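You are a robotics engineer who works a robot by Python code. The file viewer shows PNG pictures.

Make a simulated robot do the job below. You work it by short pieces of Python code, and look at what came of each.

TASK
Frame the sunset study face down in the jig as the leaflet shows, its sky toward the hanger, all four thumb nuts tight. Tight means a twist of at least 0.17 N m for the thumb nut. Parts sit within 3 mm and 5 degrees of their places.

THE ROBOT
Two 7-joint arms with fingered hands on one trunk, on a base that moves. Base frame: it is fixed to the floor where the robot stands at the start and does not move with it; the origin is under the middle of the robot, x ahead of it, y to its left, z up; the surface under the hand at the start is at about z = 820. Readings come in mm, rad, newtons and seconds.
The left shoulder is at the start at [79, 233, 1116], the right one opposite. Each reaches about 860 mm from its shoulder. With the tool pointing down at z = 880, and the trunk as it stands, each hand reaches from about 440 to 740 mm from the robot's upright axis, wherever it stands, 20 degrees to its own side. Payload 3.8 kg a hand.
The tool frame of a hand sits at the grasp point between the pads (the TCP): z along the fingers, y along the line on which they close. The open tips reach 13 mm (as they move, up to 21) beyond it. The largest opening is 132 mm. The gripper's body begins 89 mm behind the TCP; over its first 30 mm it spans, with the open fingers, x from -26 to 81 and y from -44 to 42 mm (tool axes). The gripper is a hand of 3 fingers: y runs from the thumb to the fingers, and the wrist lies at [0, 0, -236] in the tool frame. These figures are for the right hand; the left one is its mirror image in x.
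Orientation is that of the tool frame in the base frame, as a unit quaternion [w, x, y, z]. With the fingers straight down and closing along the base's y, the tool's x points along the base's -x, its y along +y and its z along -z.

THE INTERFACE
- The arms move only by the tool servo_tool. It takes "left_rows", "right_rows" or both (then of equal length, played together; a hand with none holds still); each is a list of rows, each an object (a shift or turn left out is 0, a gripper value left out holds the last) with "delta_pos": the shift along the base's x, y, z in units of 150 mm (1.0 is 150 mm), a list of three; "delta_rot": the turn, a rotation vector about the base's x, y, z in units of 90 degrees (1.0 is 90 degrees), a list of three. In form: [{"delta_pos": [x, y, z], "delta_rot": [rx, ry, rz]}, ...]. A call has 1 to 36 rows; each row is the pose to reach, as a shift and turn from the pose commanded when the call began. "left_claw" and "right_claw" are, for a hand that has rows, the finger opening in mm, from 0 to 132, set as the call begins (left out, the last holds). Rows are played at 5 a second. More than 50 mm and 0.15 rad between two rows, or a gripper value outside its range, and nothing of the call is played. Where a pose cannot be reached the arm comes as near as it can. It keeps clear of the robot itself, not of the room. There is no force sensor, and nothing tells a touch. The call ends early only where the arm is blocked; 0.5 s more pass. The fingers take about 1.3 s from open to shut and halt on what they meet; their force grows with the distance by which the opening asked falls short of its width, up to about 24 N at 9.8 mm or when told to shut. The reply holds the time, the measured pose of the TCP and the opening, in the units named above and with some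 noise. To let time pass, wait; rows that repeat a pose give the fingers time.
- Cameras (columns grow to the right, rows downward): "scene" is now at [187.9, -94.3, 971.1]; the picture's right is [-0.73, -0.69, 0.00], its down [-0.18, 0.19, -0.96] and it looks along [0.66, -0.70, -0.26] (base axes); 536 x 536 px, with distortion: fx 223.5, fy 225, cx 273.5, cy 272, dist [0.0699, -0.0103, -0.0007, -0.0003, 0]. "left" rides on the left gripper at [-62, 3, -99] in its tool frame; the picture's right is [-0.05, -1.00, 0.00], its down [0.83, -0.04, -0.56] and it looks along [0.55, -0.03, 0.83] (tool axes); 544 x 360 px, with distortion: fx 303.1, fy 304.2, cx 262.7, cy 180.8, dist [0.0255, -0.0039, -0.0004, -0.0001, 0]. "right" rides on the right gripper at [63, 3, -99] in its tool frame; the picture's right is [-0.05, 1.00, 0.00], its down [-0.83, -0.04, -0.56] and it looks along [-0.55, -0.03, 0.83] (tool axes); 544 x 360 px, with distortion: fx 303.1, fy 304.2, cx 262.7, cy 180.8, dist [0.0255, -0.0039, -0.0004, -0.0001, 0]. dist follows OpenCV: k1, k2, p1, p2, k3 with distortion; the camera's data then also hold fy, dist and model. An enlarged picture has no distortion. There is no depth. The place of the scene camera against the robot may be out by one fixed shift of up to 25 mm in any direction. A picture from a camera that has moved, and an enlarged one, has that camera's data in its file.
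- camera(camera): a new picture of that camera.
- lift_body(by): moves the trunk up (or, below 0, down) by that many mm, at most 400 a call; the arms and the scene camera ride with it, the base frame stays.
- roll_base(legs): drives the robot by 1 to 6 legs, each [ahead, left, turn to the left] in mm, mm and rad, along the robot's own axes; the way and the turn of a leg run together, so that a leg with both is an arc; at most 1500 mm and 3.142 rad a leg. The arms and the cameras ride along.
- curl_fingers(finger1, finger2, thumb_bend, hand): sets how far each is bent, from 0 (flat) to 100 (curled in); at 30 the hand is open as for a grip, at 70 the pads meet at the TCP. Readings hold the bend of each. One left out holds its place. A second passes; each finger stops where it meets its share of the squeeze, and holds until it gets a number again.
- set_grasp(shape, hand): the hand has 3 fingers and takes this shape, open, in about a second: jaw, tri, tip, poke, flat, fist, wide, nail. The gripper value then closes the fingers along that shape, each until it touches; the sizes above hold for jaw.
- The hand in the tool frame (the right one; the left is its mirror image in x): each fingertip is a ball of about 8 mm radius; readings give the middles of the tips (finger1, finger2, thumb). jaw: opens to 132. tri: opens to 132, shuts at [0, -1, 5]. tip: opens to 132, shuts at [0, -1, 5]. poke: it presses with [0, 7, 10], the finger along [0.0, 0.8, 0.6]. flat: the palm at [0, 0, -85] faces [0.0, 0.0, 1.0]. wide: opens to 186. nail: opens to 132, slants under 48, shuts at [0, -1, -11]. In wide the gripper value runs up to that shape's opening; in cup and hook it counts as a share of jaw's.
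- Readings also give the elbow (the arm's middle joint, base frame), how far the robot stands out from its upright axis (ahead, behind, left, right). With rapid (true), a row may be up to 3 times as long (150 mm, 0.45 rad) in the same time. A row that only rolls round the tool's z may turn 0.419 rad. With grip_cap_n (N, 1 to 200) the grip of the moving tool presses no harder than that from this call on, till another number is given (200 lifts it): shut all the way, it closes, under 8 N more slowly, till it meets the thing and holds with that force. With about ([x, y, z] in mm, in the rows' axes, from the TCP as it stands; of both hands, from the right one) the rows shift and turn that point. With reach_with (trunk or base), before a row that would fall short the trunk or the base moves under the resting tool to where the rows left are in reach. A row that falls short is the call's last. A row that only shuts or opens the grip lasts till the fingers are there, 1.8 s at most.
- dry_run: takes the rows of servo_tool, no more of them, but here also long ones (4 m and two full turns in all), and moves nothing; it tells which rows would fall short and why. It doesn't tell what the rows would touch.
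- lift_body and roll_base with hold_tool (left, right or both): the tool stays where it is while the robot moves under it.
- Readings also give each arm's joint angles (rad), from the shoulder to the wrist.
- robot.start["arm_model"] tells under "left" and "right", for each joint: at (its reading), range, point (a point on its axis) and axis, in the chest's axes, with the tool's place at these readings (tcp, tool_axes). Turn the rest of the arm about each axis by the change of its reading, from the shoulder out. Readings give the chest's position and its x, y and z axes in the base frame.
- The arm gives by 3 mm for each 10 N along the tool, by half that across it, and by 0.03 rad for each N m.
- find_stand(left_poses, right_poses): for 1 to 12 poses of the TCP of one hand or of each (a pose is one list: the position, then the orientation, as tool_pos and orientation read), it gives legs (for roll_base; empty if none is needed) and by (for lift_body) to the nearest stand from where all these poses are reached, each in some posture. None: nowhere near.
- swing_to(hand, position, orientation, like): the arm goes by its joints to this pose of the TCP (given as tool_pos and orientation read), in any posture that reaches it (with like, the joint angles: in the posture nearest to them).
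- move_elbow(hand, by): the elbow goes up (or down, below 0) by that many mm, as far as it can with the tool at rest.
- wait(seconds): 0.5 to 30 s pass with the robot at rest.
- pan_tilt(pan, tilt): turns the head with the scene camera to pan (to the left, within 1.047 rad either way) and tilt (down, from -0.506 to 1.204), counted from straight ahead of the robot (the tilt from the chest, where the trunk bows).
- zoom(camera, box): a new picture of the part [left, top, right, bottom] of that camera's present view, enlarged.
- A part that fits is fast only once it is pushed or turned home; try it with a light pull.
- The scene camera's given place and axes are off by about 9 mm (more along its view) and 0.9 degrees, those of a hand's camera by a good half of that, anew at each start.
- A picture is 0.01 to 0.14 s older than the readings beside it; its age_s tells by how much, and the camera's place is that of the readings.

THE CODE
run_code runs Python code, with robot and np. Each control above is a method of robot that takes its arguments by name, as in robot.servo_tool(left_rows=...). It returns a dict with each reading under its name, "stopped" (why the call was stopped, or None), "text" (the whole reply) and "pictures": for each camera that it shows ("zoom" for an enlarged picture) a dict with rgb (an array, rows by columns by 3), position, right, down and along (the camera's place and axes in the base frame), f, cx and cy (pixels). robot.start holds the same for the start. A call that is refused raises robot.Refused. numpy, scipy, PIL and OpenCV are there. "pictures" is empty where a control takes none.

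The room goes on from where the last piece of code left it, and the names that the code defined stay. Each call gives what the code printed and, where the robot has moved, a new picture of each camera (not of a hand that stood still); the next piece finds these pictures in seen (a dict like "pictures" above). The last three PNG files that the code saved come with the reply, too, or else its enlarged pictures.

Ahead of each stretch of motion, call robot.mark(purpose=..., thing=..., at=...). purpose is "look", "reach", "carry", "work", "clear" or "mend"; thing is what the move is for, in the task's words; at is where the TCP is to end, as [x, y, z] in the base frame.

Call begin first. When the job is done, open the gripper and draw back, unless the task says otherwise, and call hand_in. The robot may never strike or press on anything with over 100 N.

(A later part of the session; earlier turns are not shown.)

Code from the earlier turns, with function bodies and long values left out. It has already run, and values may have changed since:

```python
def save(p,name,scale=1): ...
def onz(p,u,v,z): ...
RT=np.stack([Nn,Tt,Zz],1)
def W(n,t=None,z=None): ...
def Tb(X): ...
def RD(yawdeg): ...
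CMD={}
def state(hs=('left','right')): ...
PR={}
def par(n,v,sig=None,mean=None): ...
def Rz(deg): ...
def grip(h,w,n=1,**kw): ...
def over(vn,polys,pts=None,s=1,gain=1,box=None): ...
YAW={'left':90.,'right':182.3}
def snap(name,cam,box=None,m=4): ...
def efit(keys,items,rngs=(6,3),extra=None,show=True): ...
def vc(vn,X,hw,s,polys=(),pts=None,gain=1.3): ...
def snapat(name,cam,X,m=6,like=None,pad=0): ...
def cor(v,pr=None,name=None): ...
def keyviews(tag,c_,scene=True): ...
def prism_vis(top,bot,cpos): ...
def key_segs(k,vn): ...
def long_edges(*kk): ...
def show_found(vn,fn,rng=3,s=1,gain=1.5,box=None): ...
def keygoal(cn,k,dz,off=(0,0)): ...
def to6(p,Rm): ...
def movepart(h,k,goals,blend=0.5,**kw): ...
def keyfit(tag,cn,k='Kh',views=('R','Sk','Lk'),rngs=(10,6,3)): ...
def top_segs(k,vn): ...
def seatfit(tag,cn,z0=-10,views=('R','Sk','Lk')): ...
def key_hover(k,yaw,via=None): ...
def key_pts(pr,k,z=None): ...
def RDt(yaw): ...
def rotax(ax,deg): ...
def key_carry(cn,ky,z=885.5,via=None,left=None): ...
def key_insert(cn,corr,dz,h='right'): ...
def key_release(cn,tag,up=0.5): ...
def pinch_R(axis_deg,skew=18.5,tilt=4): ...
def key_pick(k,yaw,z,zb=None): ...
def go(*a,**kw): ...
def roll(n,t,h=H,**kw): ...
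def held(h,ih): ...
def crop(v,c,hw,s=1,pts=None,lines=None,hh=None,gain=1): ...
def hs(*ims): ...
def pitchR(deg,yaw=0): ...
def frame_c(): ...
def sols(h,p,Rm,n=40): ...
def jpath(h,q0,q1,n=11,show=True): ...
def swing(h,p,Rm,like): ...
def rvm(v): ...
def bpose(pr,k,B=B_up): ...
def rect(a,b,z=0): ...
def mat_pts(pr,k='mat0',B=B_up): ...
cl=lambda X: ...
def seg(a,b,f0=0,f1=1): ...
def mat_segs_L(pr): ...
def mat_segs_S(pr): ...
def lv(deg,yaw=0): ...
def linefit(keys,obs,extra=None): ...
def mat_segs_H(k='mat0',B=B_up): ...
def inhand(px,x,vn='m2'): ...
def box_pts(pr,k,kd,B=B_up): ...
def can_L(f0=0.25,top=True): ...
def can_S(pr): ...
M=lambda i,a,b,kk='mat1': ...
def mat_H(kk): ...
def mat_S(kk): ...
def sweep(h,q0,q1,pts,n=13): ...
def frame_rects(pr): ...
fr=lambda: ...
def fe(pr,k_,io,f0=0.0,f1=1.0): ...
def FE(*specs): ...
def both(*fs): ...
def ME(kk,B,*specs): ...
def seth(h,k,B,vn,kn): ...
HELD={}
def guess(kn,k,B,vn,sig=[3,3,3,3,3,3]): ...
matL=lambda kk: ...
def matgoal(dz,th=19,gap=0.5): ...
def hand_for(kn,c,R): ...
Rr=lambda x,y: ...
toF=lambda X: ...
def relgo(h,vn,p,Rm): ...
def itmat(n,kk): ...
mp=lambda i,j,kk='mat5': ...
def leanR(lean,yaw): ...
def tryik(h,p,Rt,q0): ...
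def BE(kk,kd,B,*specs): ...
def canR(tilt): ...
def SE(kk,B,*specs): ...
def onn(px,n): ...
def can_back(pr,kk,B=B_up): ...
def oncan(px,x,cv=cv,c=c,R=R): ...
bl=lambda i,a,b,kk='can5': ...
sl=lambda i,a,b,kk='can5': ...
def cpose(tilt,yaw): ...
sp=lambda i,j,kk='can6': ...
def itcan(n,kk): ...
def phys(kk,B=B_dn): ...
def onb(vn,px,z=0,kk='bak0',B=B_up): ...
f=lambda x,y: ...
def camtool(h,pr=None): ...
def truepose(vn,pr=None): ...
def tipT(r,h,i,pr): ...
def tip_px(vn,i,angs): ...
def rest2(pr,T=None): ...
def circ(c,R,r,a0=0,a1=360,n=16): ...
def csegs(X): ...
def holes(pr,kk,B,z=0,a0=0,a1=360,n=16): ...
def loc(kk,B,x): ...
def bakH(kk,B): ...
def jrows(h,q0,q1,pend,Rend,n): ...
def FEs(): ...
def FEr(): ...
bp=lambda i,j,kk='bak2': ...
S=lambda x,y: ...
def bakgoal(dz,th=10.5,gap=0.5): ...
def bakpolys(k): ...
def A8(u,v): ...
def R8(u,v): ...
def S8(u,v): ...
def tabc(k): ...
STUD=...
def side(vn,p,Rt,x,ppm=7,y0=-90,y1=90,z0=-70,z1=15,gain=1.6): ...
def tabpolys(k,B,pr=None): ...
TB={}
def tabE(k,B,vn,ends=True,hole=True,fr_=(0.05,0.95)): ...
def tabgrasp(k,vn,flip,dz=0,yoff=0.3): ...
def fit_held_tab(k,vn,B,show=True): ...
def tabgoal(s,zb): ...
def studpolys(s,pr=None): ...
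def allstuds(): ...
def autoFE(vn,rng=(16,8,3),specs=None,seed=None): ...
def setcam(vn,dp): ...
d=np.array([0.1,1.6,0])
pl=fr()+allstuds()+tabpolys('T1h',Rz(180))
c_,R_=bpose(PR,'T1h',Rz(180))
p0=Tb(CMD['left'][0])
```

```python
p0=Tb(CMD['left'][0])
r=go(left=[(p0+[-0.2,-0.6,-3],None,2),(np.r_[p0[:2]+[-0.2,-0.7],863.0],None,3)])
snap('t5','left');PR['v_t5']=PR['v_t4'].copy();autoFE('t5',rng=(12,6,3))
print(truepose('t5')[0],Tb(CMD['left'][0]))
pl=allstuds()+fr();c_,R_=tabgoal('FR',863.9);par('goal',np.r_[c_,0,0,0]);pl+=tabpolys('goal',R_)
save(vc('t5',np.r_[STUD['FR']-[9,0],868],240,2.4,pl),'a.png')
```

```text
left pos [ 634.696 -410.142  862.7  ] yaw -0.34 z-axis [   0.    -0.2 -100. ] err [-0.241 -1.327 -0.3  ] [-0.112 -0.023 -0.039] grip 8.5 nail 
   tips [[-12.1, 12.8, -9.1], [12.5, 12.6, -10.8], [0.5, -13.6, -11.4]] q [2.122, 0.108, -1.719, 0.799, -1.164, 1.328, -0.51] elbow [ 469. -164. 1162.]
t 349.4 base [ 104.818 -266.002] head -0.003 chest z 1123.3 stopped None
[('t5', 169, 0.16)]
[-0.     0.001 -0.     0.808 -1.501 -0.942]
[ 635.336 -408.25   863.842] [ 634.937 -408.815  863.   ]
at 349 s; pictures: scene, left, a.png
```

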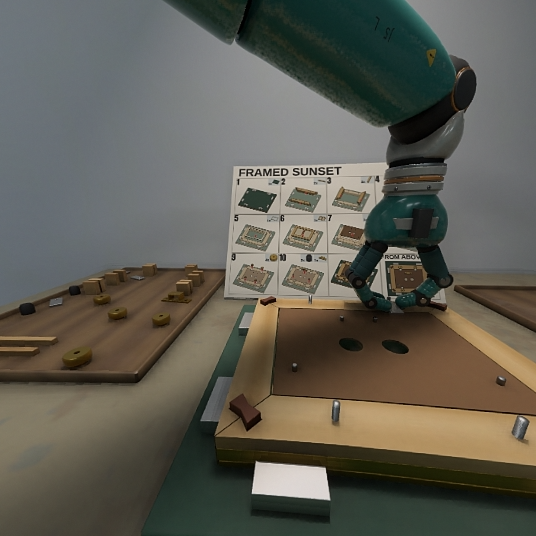

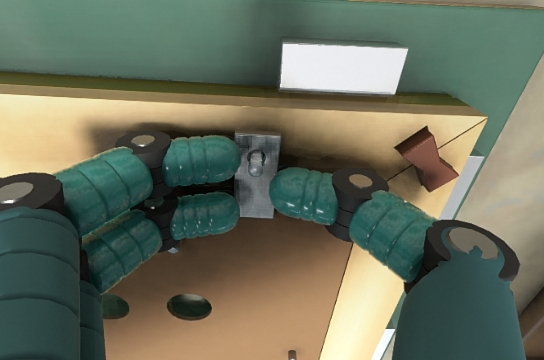

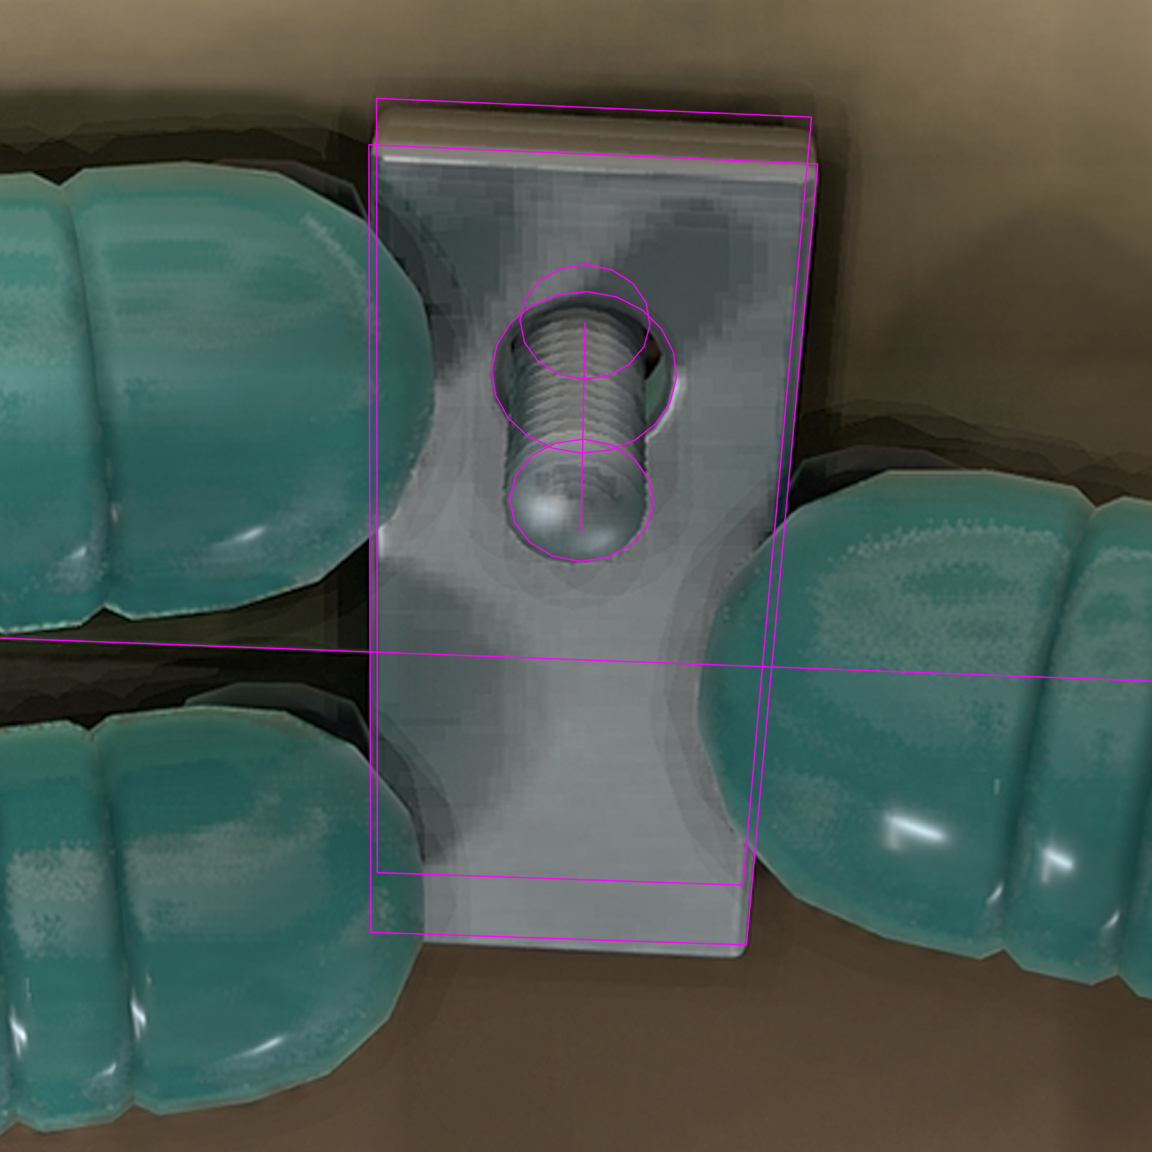

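```python
p0=Tb(CMD['left'][0])
r=go(left=[(p0+[0.1,0.2,-1.6],None,1.6)],quiet=True)
robot.mark(purpose='clear',thing='tab',at=[float(x) for x in W(p0[0],p0[1],900)])
r=grip('left',22,1)
r=go(left=[(np.r_[p0[:2],895],None,12)]);YAW['left']=-0.3
snap('t6','left');PR['v_t6']=PR['v_t4'].copy();autoFE('t6',rng=(12,6,3))
save(vc('t6',np.r_[STUD['FR']-[9,0],868],200,2.6,pl),'a.png')
```

```text
left pos [ 635.316 -408.791  861.6  ] yaw -0.34 z-axis [   0.    -0.2 -100. ] err [ 0.279 -0.176  0.2  ] [-0.112 -0.023 -0.039] grip 21.7 nail 
   tips [[-11.7, 19.0, -10.6], [11.8, 19.3, -10.8], [-0.2, -21.3, -11.8]] q [2.117, 0.105, -1.721, 0.789, -1.164, 1.328, -0.515] elbow [ 467. -168. 1156.]
t 351.2 base [ 104.818 -266.002] head -0.003 chest z 1123.3 stopped None
left pos [ 634.856 -408.987  895.   ] yaw -0.34 z-axis [   0.    -0.2 -100. ] err [-0.081 -0.172  0.   ] [-0.112 -0.023 -0.039] grip 21.8 nail 
   tips [[-11.7, 19.0, -10.6], [11.8, 19.3, -10.8], [0.0, -20.6, -11.9]] q [2.166, 0.131, -1.693, 0.805, -1.145, 1.375, -0.511] elbow [ 472. -165. 1176.]
t 352.5 base [ 104.818 -266.002] head -0.003 chest z 1123.3 stopped None
[('t6', 352, 0.25)]
[-0.001  0.001 -0.001 -0.157 -1.895 -0.346]
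at 353 s; pictures: scene, left, a.png
```

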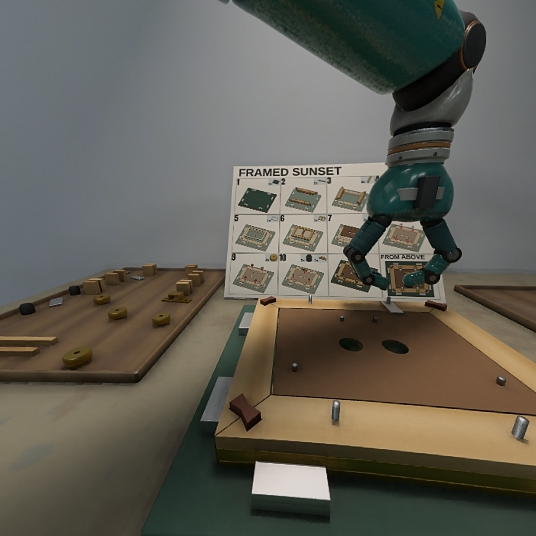

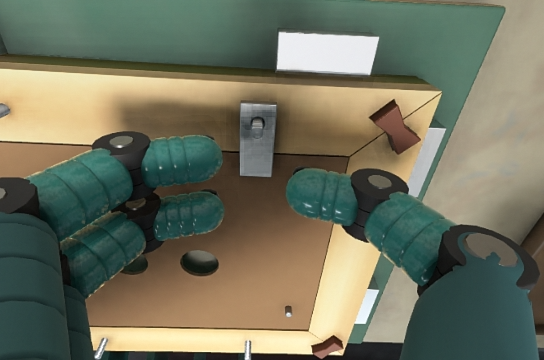

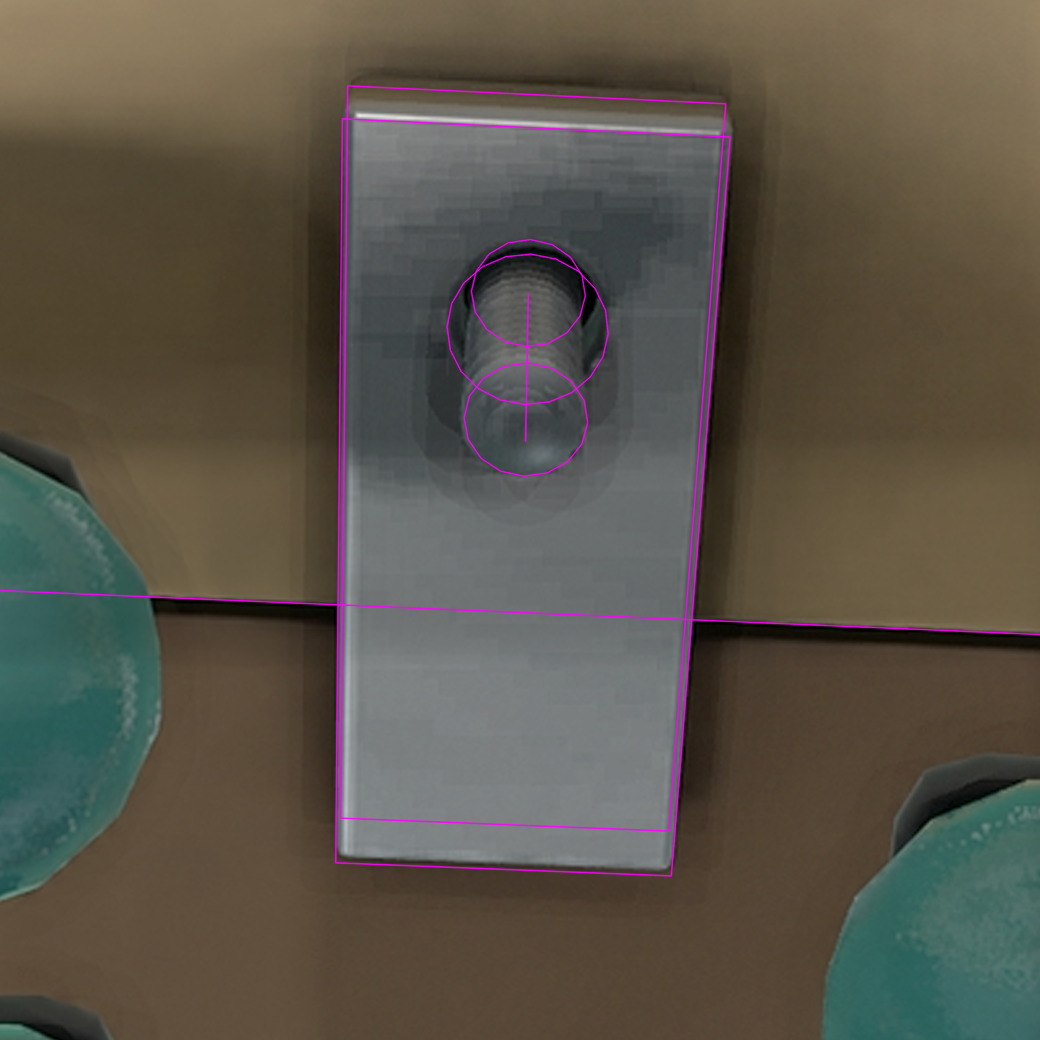

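```python
def rolled(yaw,roll_): return RDt(yaw)@rotax([1,0,0],roll_)
Rt2=rolled(43.3,4);print((Rt2@[0,68.5,5]).round(1),(Rt2@[0,-68.5,4]).round(1))
ax2=np.array([np.cos(np.radians(-136.7)),np.sin(np.radians(-136.7)),0])
ball=np.r_[tabc('T2'),828.7+8]+3*ax2
pp=ball-Rt2@[0,68.5,5];print(pp)
wp=[((630,-380,915),-0.3,25),((635,-130,925),20,48),(pp+[-20,-40,45],RT@Rt2,40),(pp+[0,0,18],RT@Rt2,18)]
go(left=wp,dry=True)
```

```text
[-46.6  49.5  -9.8] [ 47.1 -49.9   0.8]
[759.828 114.05  846.466]
17 rows; every row is in reach
left fingertips at the last pose, as now bent (base frame): [[748.0, -170.0, 874.0], [725.0, -179.0, 874.0], [750.0, -211.0, 878.0]]
at 353 s; pictures: scene
```

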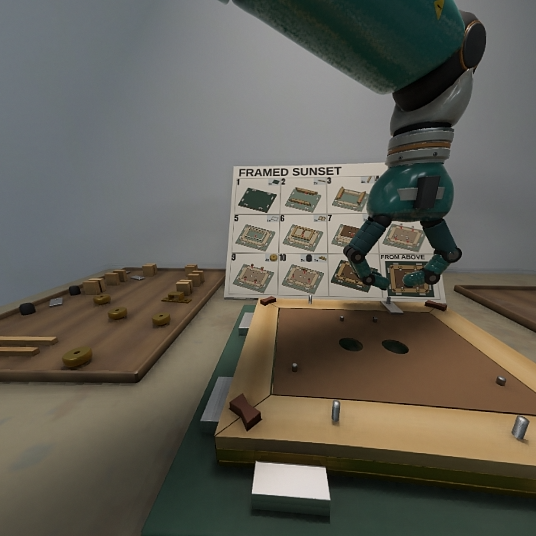

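```python
robot.mark(purpose='reach',thing='tab',at=[float(x) for x in W(*pp)])
r=go(left=wp,lc=120);YAW['left']=None
snap('t7','left')
pl=sum([tabpolys(k_,TB[k_]) for k_ in ('T2','T3','T4')],[])
save(over('t7',pl,s=0.7),'a.png')
snapat('t7s','scene',[PR['T2'][:3]],m=6);PR['v_t7s']=PR['v_b6s'].copy();save(over('t7s',pl,s=2,gain=1.5),'b.png')
```

```text
left pos [759.05  114.127 865.6  ] yaw 43.26 z-axis [  4.8  -5.2 -99.7] err [-0.777  0.077  1.134] [-0.068 -0.029 -0.042] grip 118.1 nail 
   tips [[-13.2, 66.8, 4.8], [12.0, 67.5, 5.4], [0.0, -68.8, 4.0]] q [1.843, 1.002, -1.785, 0.77, -1.082, 1.274, -0.735] elbow [ 457.  127. 1159.]
t 356.5 base [ 104.818 -266.002] head -0.003 chest z 1128.1 stopped None
at 357 s; pictures: scene, left, a.png, b.png
```

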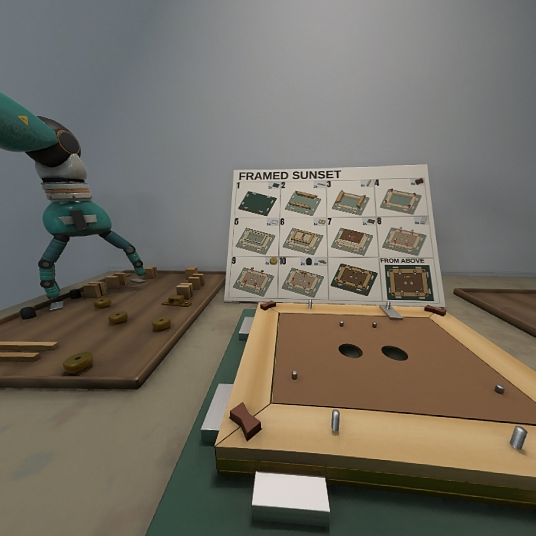

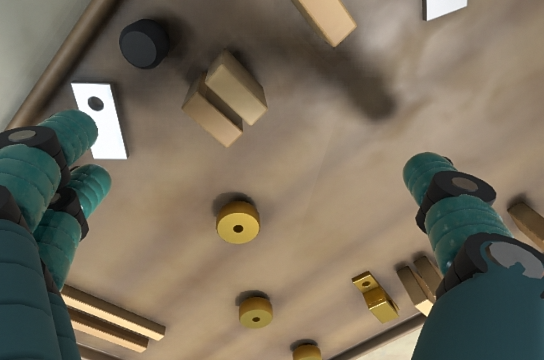

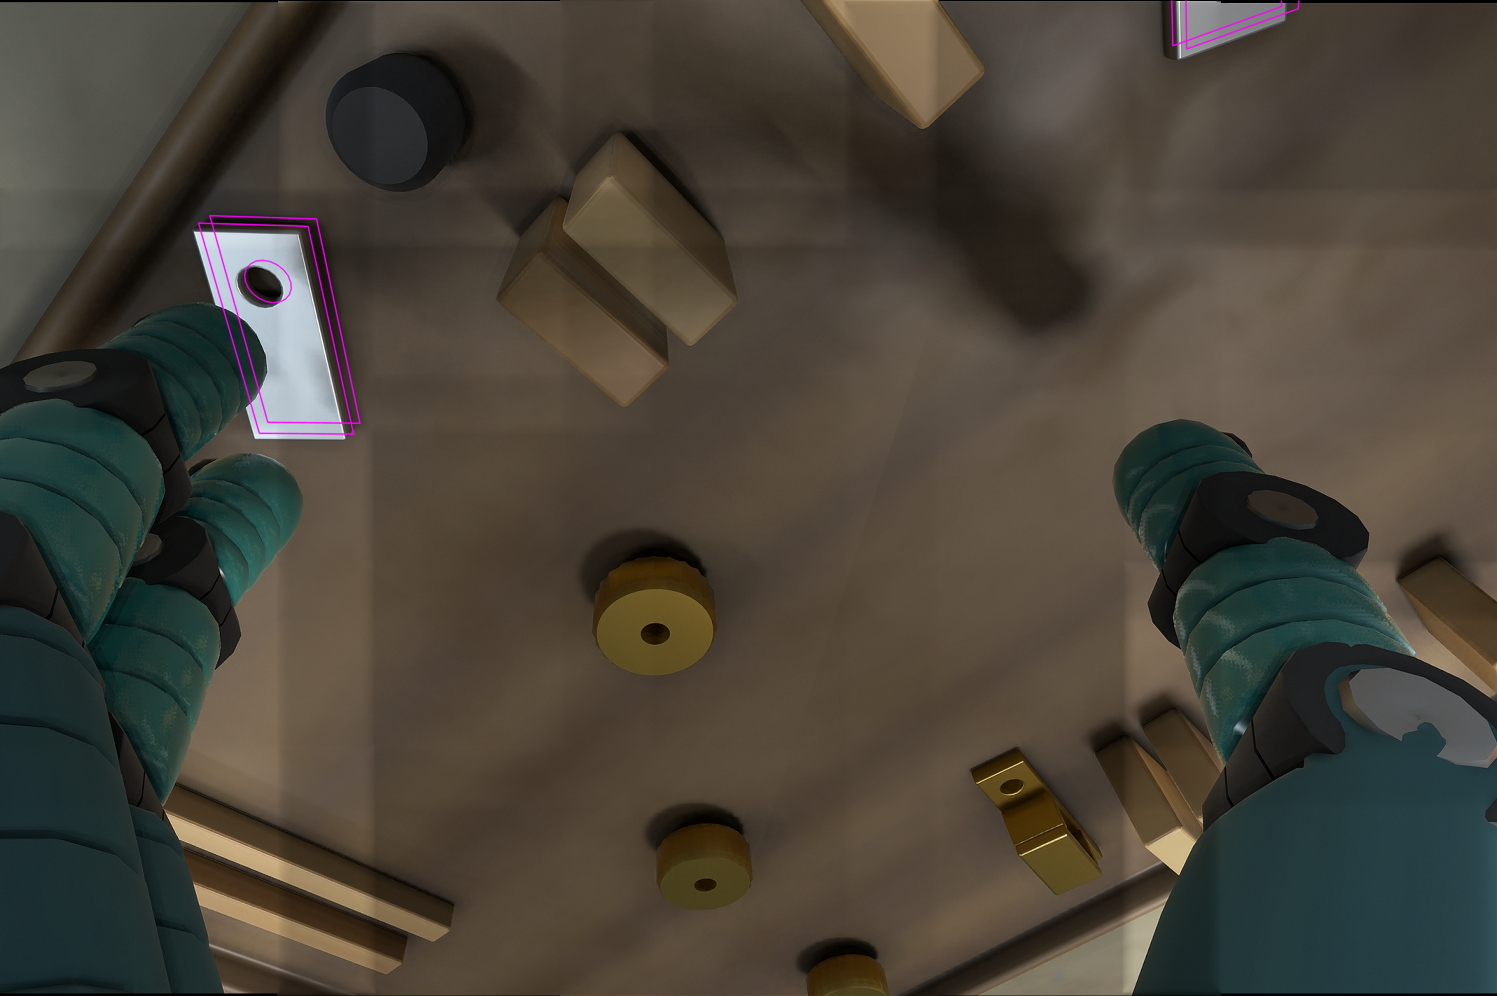

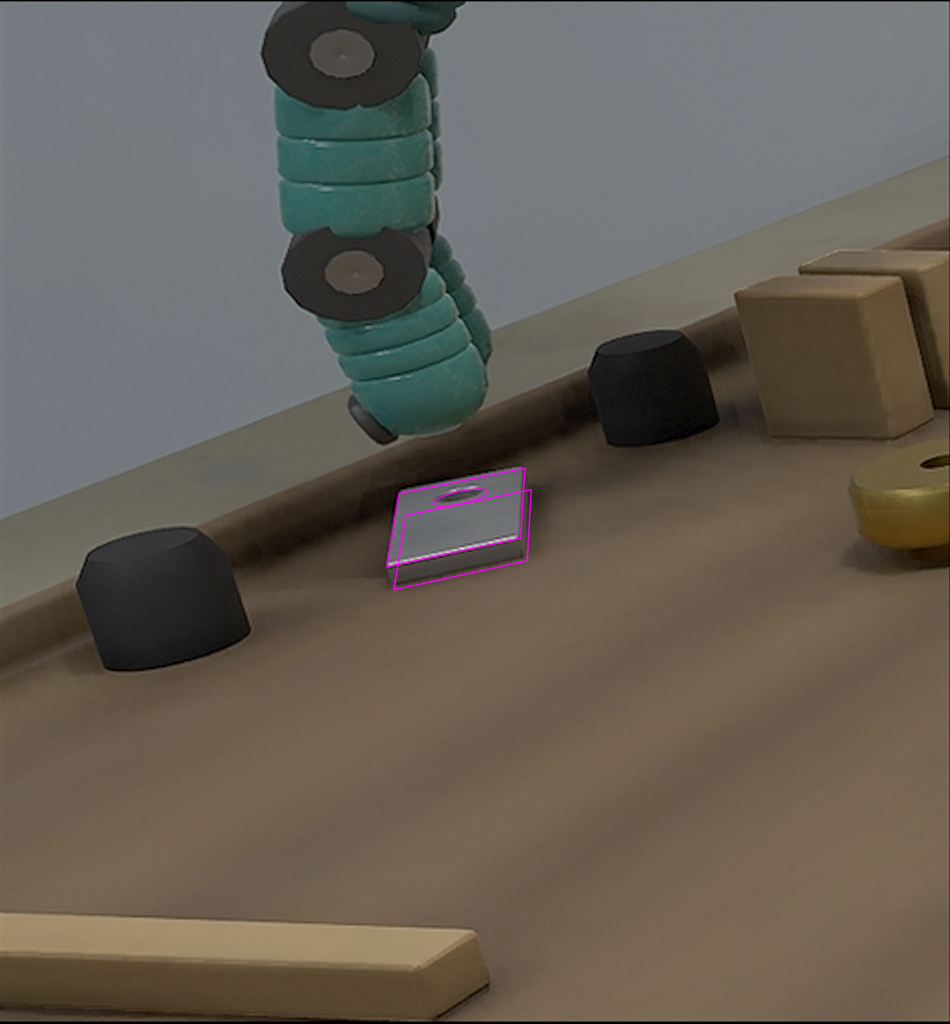

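```python
PR['T2'][:2]+=[-1.2,0.2]
efit(['T2'],[('t7',tabE('T2',TB['T2'],'t7'))],rngs=(8,4,3))
c_,R_=bpose(PR,'T2',TB['T2']);ball=c_+[0,0,8]+3*R_[:,0]
pt,Rt=truepose('t7');print(pt,Tb(CMD['left'][0]))
pp=ball-Rt2@[0,73.8,5.0]
pc,Rc=relgo('left','t7',pp,Rt2);print(pc)
save(vc('t7',c_,220,2.5,tabpolys('T2',TB['T2'])),'a.png')
```

```text
[('t7', 46, 0.27)]
T2 [714.001 165.647 828.902  -0.005   0.005  -0.207] +- [0.124 0.042 0.194 0.05  0.05  0.215]
[758.376 114.618 865.509] [759.828 114.05  864.466]
[763.513 109.705 845.995]
at 357 s; pictures: a.png
```

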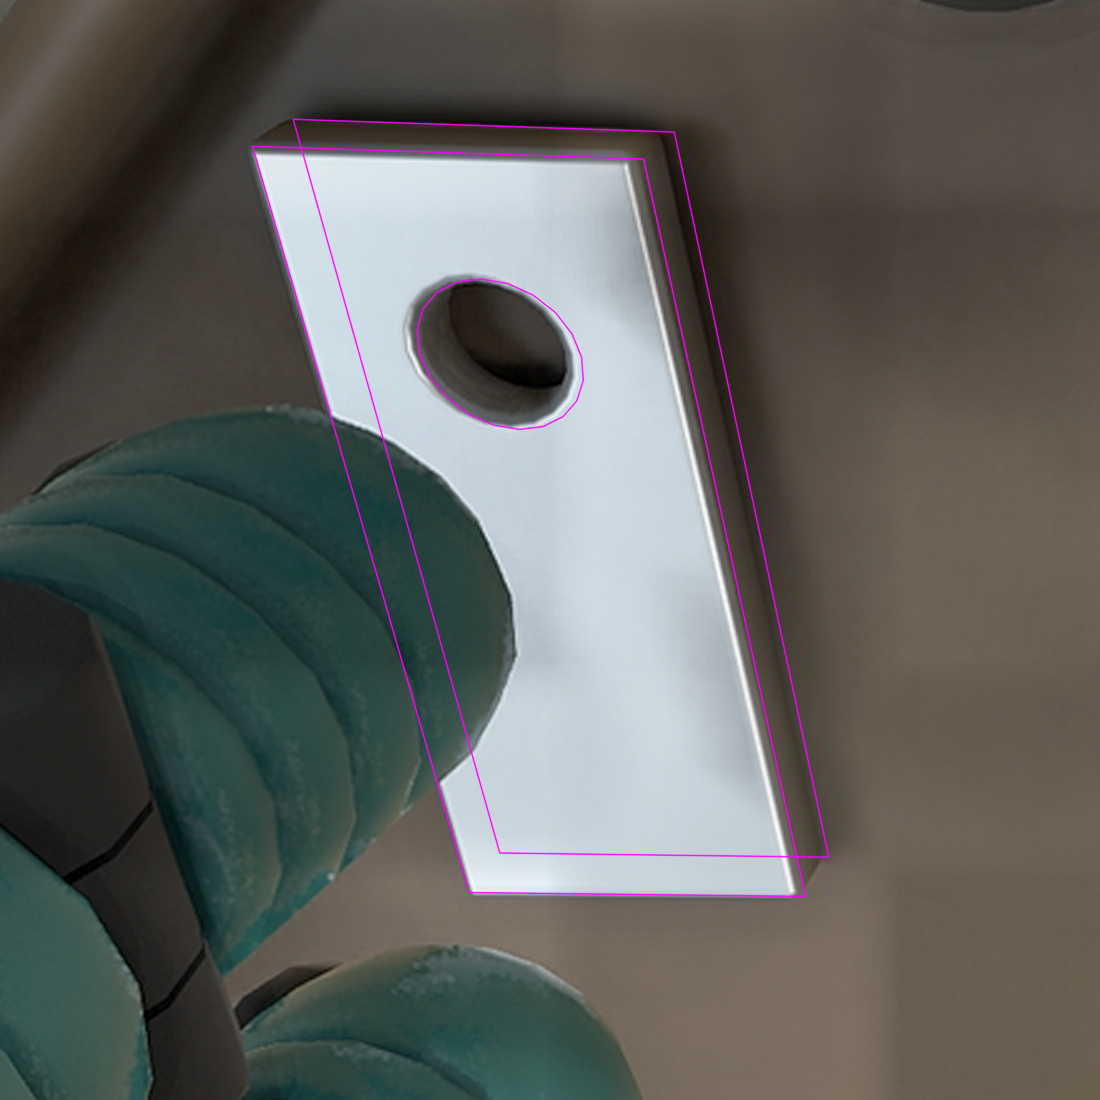

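```python
robot.mark(purpose='reach',thing='tab',at=[float(x) for x in W(*pc)])
r=go(left=[(pc+[0,0,5],Rc,6),(pc+[0,0,-2.2],Rc,3.5)],lc=132,quiet=True)
state(['left'])
dT=np.array([660,128,0])-np.r_[PR['T2'][:2],0];u=dT/np.linalg.norm(dT)
robot.mark(purpose='work',thing='tab',at=[float(x) for x in W(*(pc+dT))])
r=go(left=[(pc+[0,0,-2.2]+25*u,None,6)])
snap('t8','left')
par('T2b',PR['T2']+np.r_[25*u,0,0,0],[10,10,0.3,0.05,0.05,10])
save(over('t8',tabpolys('T2b',TB['T2']),s=0.7),'a.png')
snapat('t8s','scene',[PR['T2'][:3]],m=6);PR['v_t8s']=PR['v_b6s'].copy();save(over('t8s',tabpolys('T2b',TB['T2']),s=2,gain=1.5),'b.png')
```

```text
left pos [763.23  109.169 846.5  ] yaw 43.27 z-axis [  4.2  -4.9 -99.8] err [-0.283 -0.536  2.705] [0.144 0.433 0.096] grip 131.5 nail 
   tips [[-12.2, 73.8, 5.1], [11.8, 75.5, 5.0], [0.0, -75.1, 3.1]] q [1.806, 0.958, -1.778, 0.717, -1.08, 1.258, -0.749] elbow [ 461.  113. 1149.]
t 358.7 base [ 104.818 -266.002] head -0.003 chest z 1128.1 stopped None
left pos [743.338  95.905 844.6  ] yaw 43.15 z-axis [  4.1  -4.5 -99.8] err [0.333 0.497 0.805] [ 0.401  0.459 -0.011] grip 131.6 nail 
   tips [[-12.2, 73.8, 5.1], [12.2, 74.2, 4.7], [0.0, -75.1, 3.1]] q [1.84, 1.051, -1.803, 0.951, -1.124, 1.197, -0.616] elbow [ 444.  140. 1165.]
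t 360.3 base [ 104.726 -266.042] head -0.003 chest z 1128.1 stopped None
at 361 s; pictures: scene, left, a.png, b.png
```

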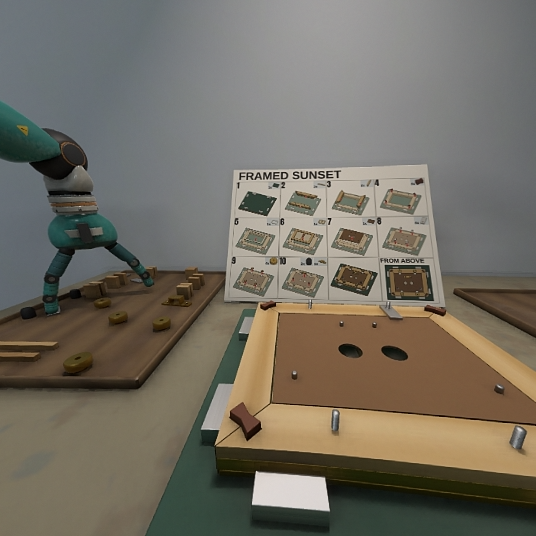

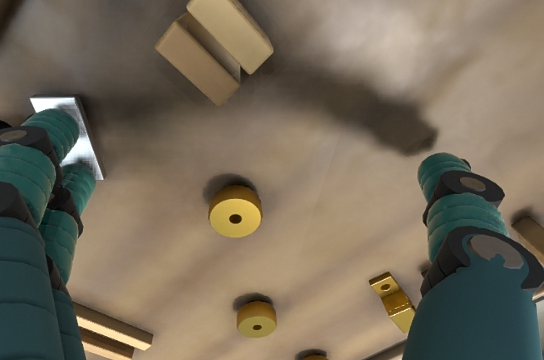

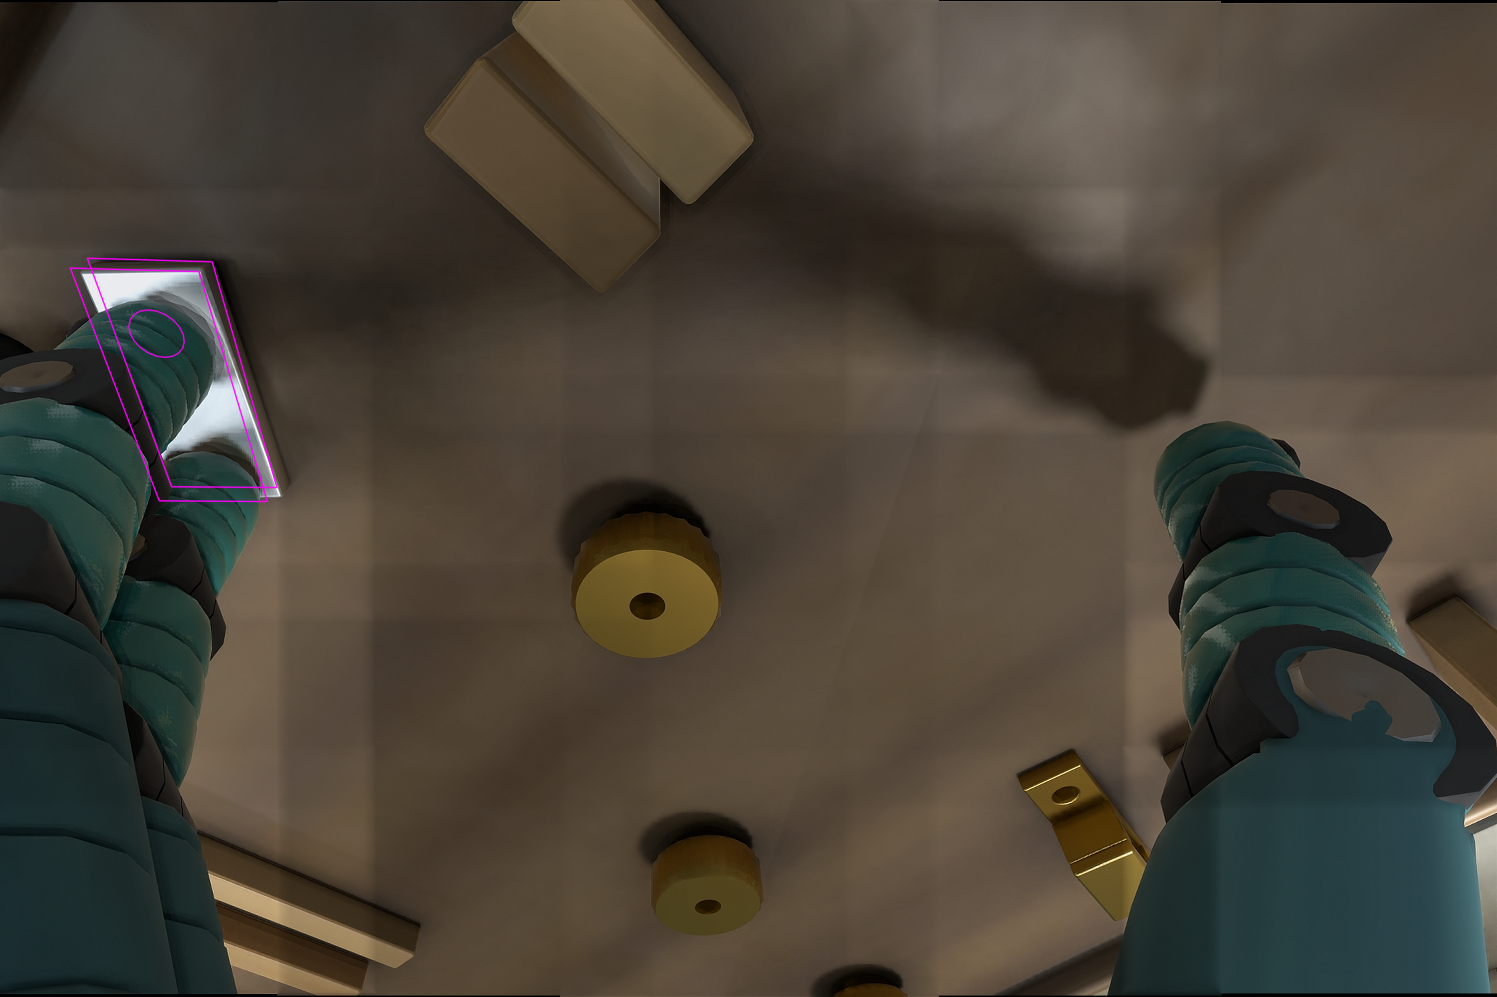

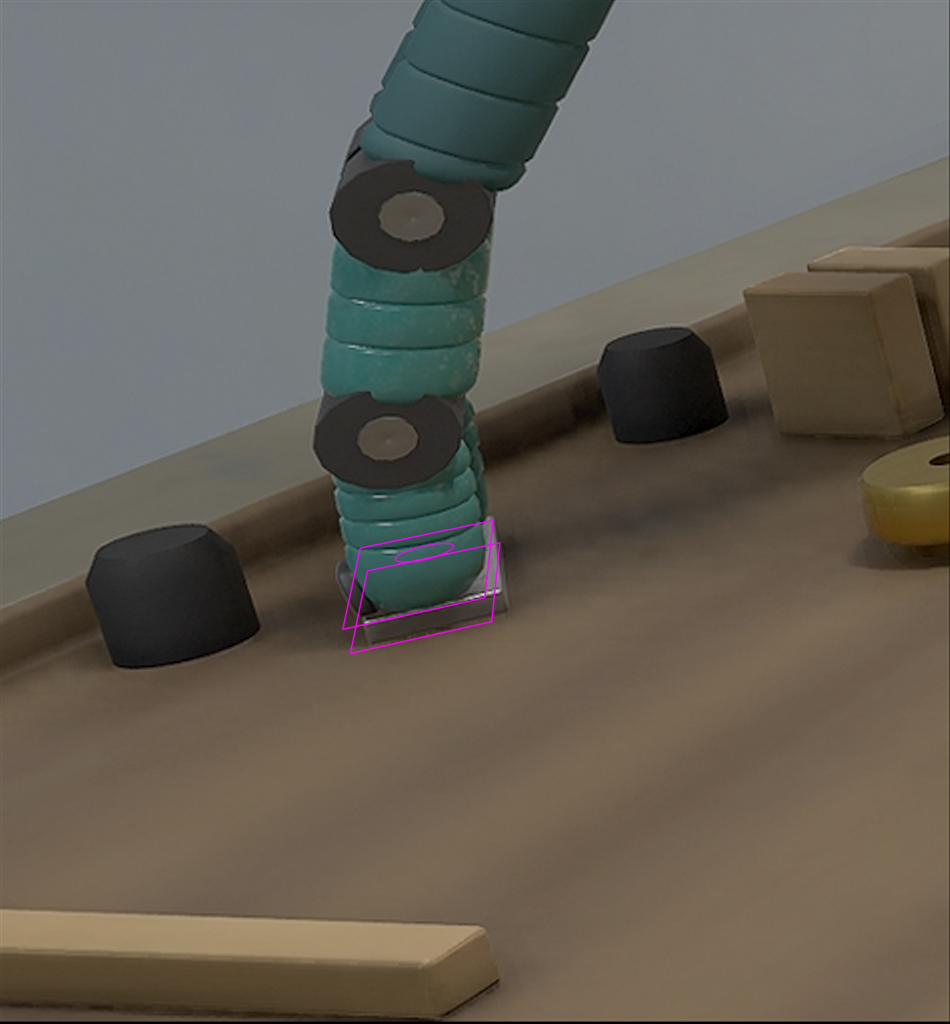

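```python
pe=pc+[0,0,-2.2]+dT
r=go(left=[(pe,None,9),],quiet=True)
cT=np.array([661.5,127.5])
robot.mark(purpose='reach',thing='tab',at=[float(x) for x in W(cT[0],cT[1],823)])
r=go(left=[(pe+[0,0,24],None,14)],quiet=True)
r=go(left=[(np.r_[cT,870],RD(43.3),12),(np.r_[cT,850],RD(43.3),10)],lc=18);YAW['left']=43.3
snap('t9','left')
par('T2b',np.r_[cT,828.8,0,0,0],[10,10,0.3,0.05,0.05,10]);TB['T2b']=TB['T2']
save(over('t9',tabpolys('T2b',TB['T2']),s=0.7),'a.png')
```

```text
left pos [661.067 126.708 850.9  ] yaw 43.24 z-axis [   0.1   -0.4 -100. ] err [-0.433 -0.792  0.9  ] [-0.254 -0.03  -0.061] grip 20.2 nail 
   tips [[-11.9, 16.7, -10.2], [12.0, 17.0, -10.9], [-0.3, -19.4, -11.9]] q [1.878, 1.306, -1.866, 1.372, -1.236, 1.152, -0.456] elbow [ 393.  197. 1197.]
t 366.0 base [ 104.818 -266.002] head -0.003 chest z 1133.2 stopped None
at 366 s; pictures: scene, left, a.png
```

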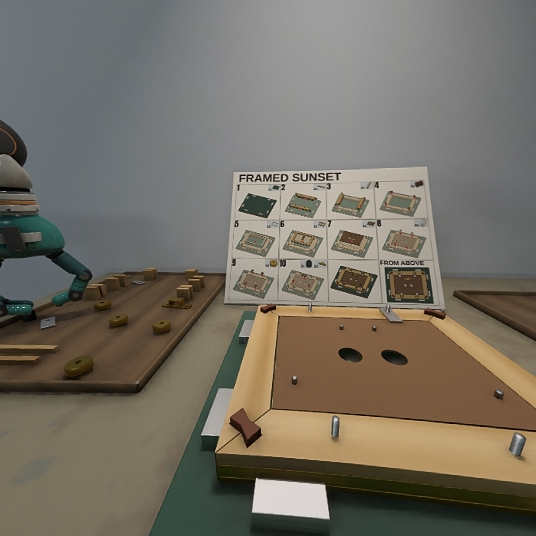

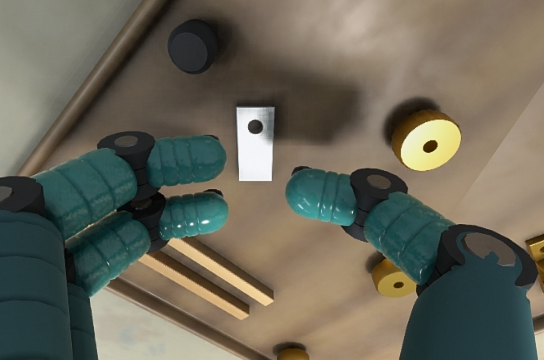

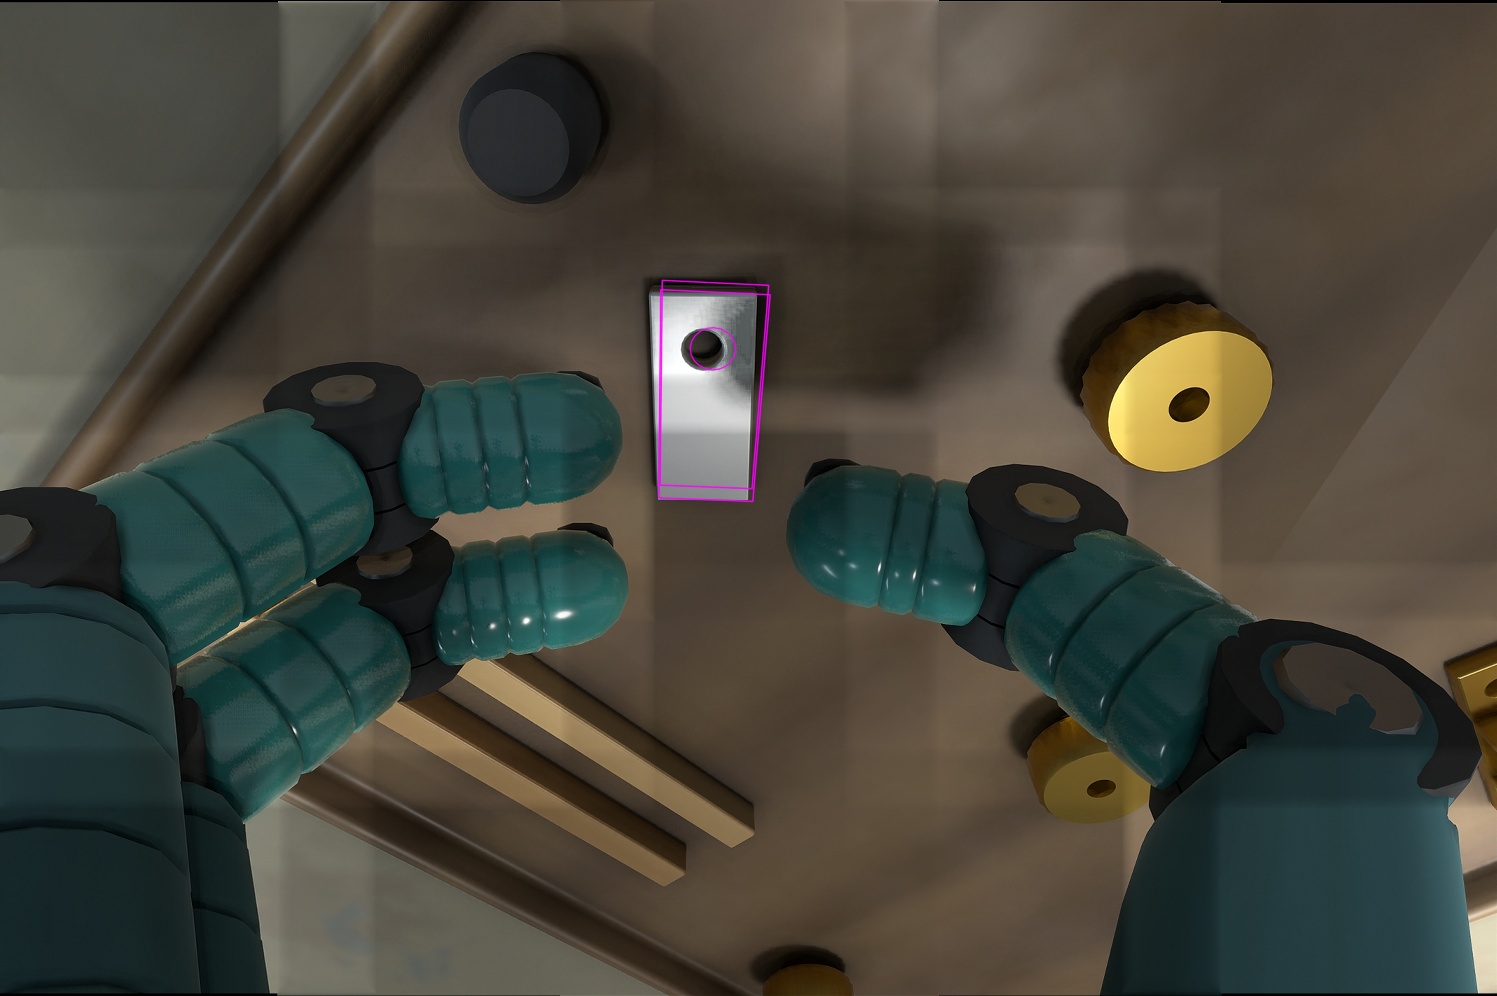

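```python
PR['T2b'][:2]+=RDt(43.3)[:2,1]*1.2;PR['T2b'][5]=1.0
efit(['T2b'],[('t9',tabE('T2b',TB['T2'],'t9'))],rngs=(8,4,3))
cv=cor('t9');bp=onz(cv,518/0.7,142/0.7,841);print('bumper',bp,RDt(44.3).T@(bp-PR['T2b'][:3]))
nd=onz(cv,1189/0.7,403/0.7,838.6);print('nut D',nd,RDt(44.3).T@(nd-PR['T2b'][:3]))
save(vc('t9',PR['T2b'][:3],200,2.5,tabpolys('T2b',TB['T2'])),'a.png')
pg,Rg=tabgrasp('T2b','t9',180,-1.0,yoff=1.2);print(pg)
```

```text
[('t9', 68, 1.03)]
T2b [660.108 127.898 828.005   0.007  -0.004   1.007] +- [0.069 0.077 0.195 0.05  0.05  0.211]
bumper [673.803 172.713 841.   ] [-41.101  22.51  -12.995]
nut D [715.366  82.557 838.6  ] [ -7.881 -71.043 -10.595]
[661.038 127.844 821.735]
at 366 s; pictures: a.png
```

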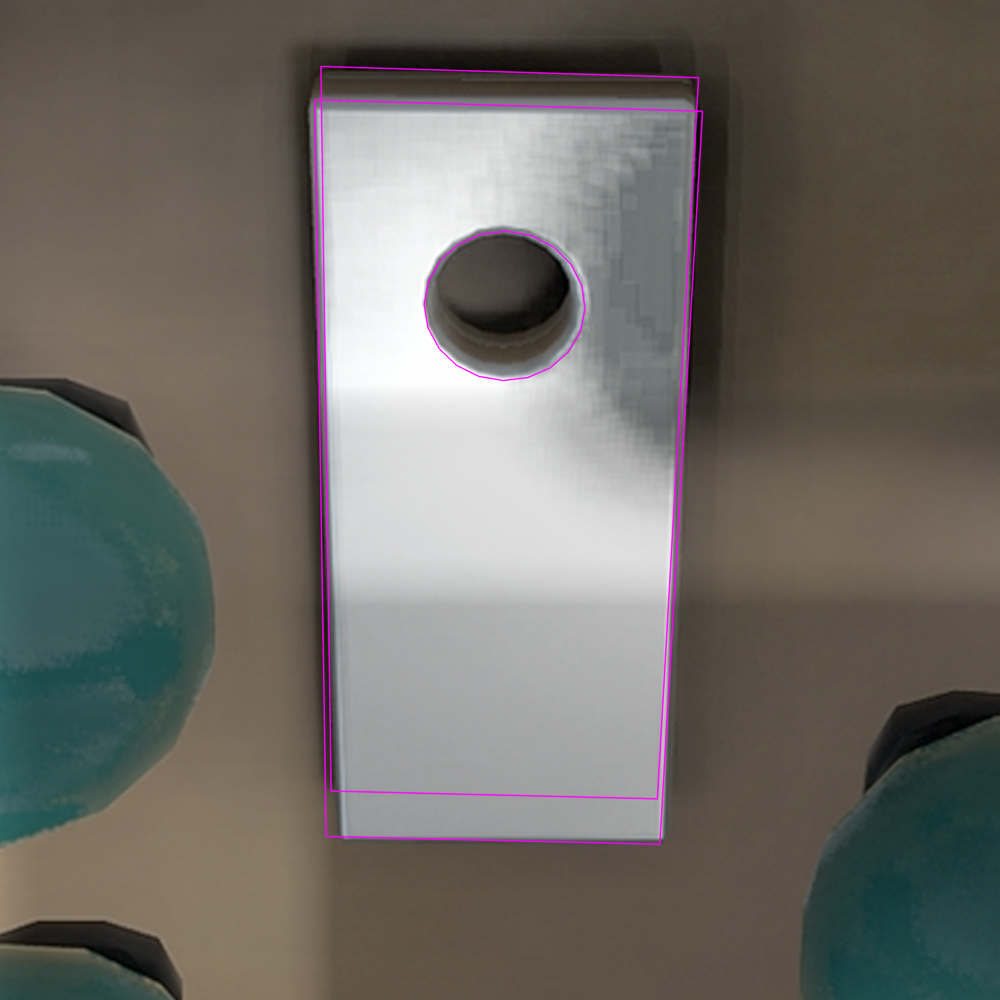

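```python
pg[2]=822.4
r=go(left=[(pg+[0,0,9],Rg,10),(pg,Rg,4)],quiet=True)
r=grip('left',0,2,grip_cap_n=5)
robot.mark(purpose='carry',thing='tab',at=[float(x) for x in W(636,-298,863)])
r=go(left=[(pg+[0,0,16],None,7),(pg+[0,0,40],None,10)]);YAW['left']=44.3
snap('t10','left')
HELD['tab']=(np.array([0.3,-1.6,-4.8]),np.diag([1.,-1,-1]))
guess('tab','T2h',TB['T2'],'t10',sig=[3,3,0.4,0.5,0.5,0.5])
efit(['T2h'],[('t10',tabE('T2h',TB['T2'],'t10'))],rngs=(14,6,3));print(seth('left','T2h',TB['T2'],'t10','tab'))
save(vc('t10',PR['T2h'][:3],220,2.5,tabpolys('T2h',TB['T2'])),'b.png')
```

```text
left pos [661.267 128.533 824.5  ] yaw 44.07 z-axis [  -0.6    0.6 -100. ] err [0.23  0.688 2.1  ] [ 0.188  0.165 -0.118] grip 11.1 nail 
   tips [[-11.9, 13.2, -11.4], [12.2, 13.3, -11.1], [0.1, -13.7, -12.7]] q [1.826, 1.271, -1.869, 1.342, -1.246, 1.11, -0.443] elbow [ 400.  194. 1186.]
t 368.6 base [ 104.818 -266.002] head -0.003 chest z 1133.2 stopped None
left pos [659.833 127.051 862.9  ] yaw 44.07 z-axis [  -0.6    0.6 -100. ] err [-1.204 -0.793  0.5  ] [ 0.188  0.165 -0.118] grip 10.5 nail 
   tips [[-11.9, 13.2, -11.4], [12.2, 13.3, -11.1], [0.1, -13.7, -12.7]] q [1.892, 1.316, -1.847, 1.379, -1.244, 1.19, -0.433] elbow [ 390.  198. 1202.]
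t 370.3 base [ 104.818 -266.002] head -0.003 chest z 1133.2 stopped None
[('t10', 57, 0.69)]
T2h [659.912 125.426 867.589  -0.735   0.585   1.521] +- [0.104 0.1   0.248 0.393 0.388 0.217]
(array([ 0.971, -1.174, -4.692]), array([[ 1.   , -0.01 , -0.016],
       [-0.009, -1.   ,  0.008],
       [-0.016, -0.007, -1.   ]]))
at 370 s; pictures: scene, left, b.png
```

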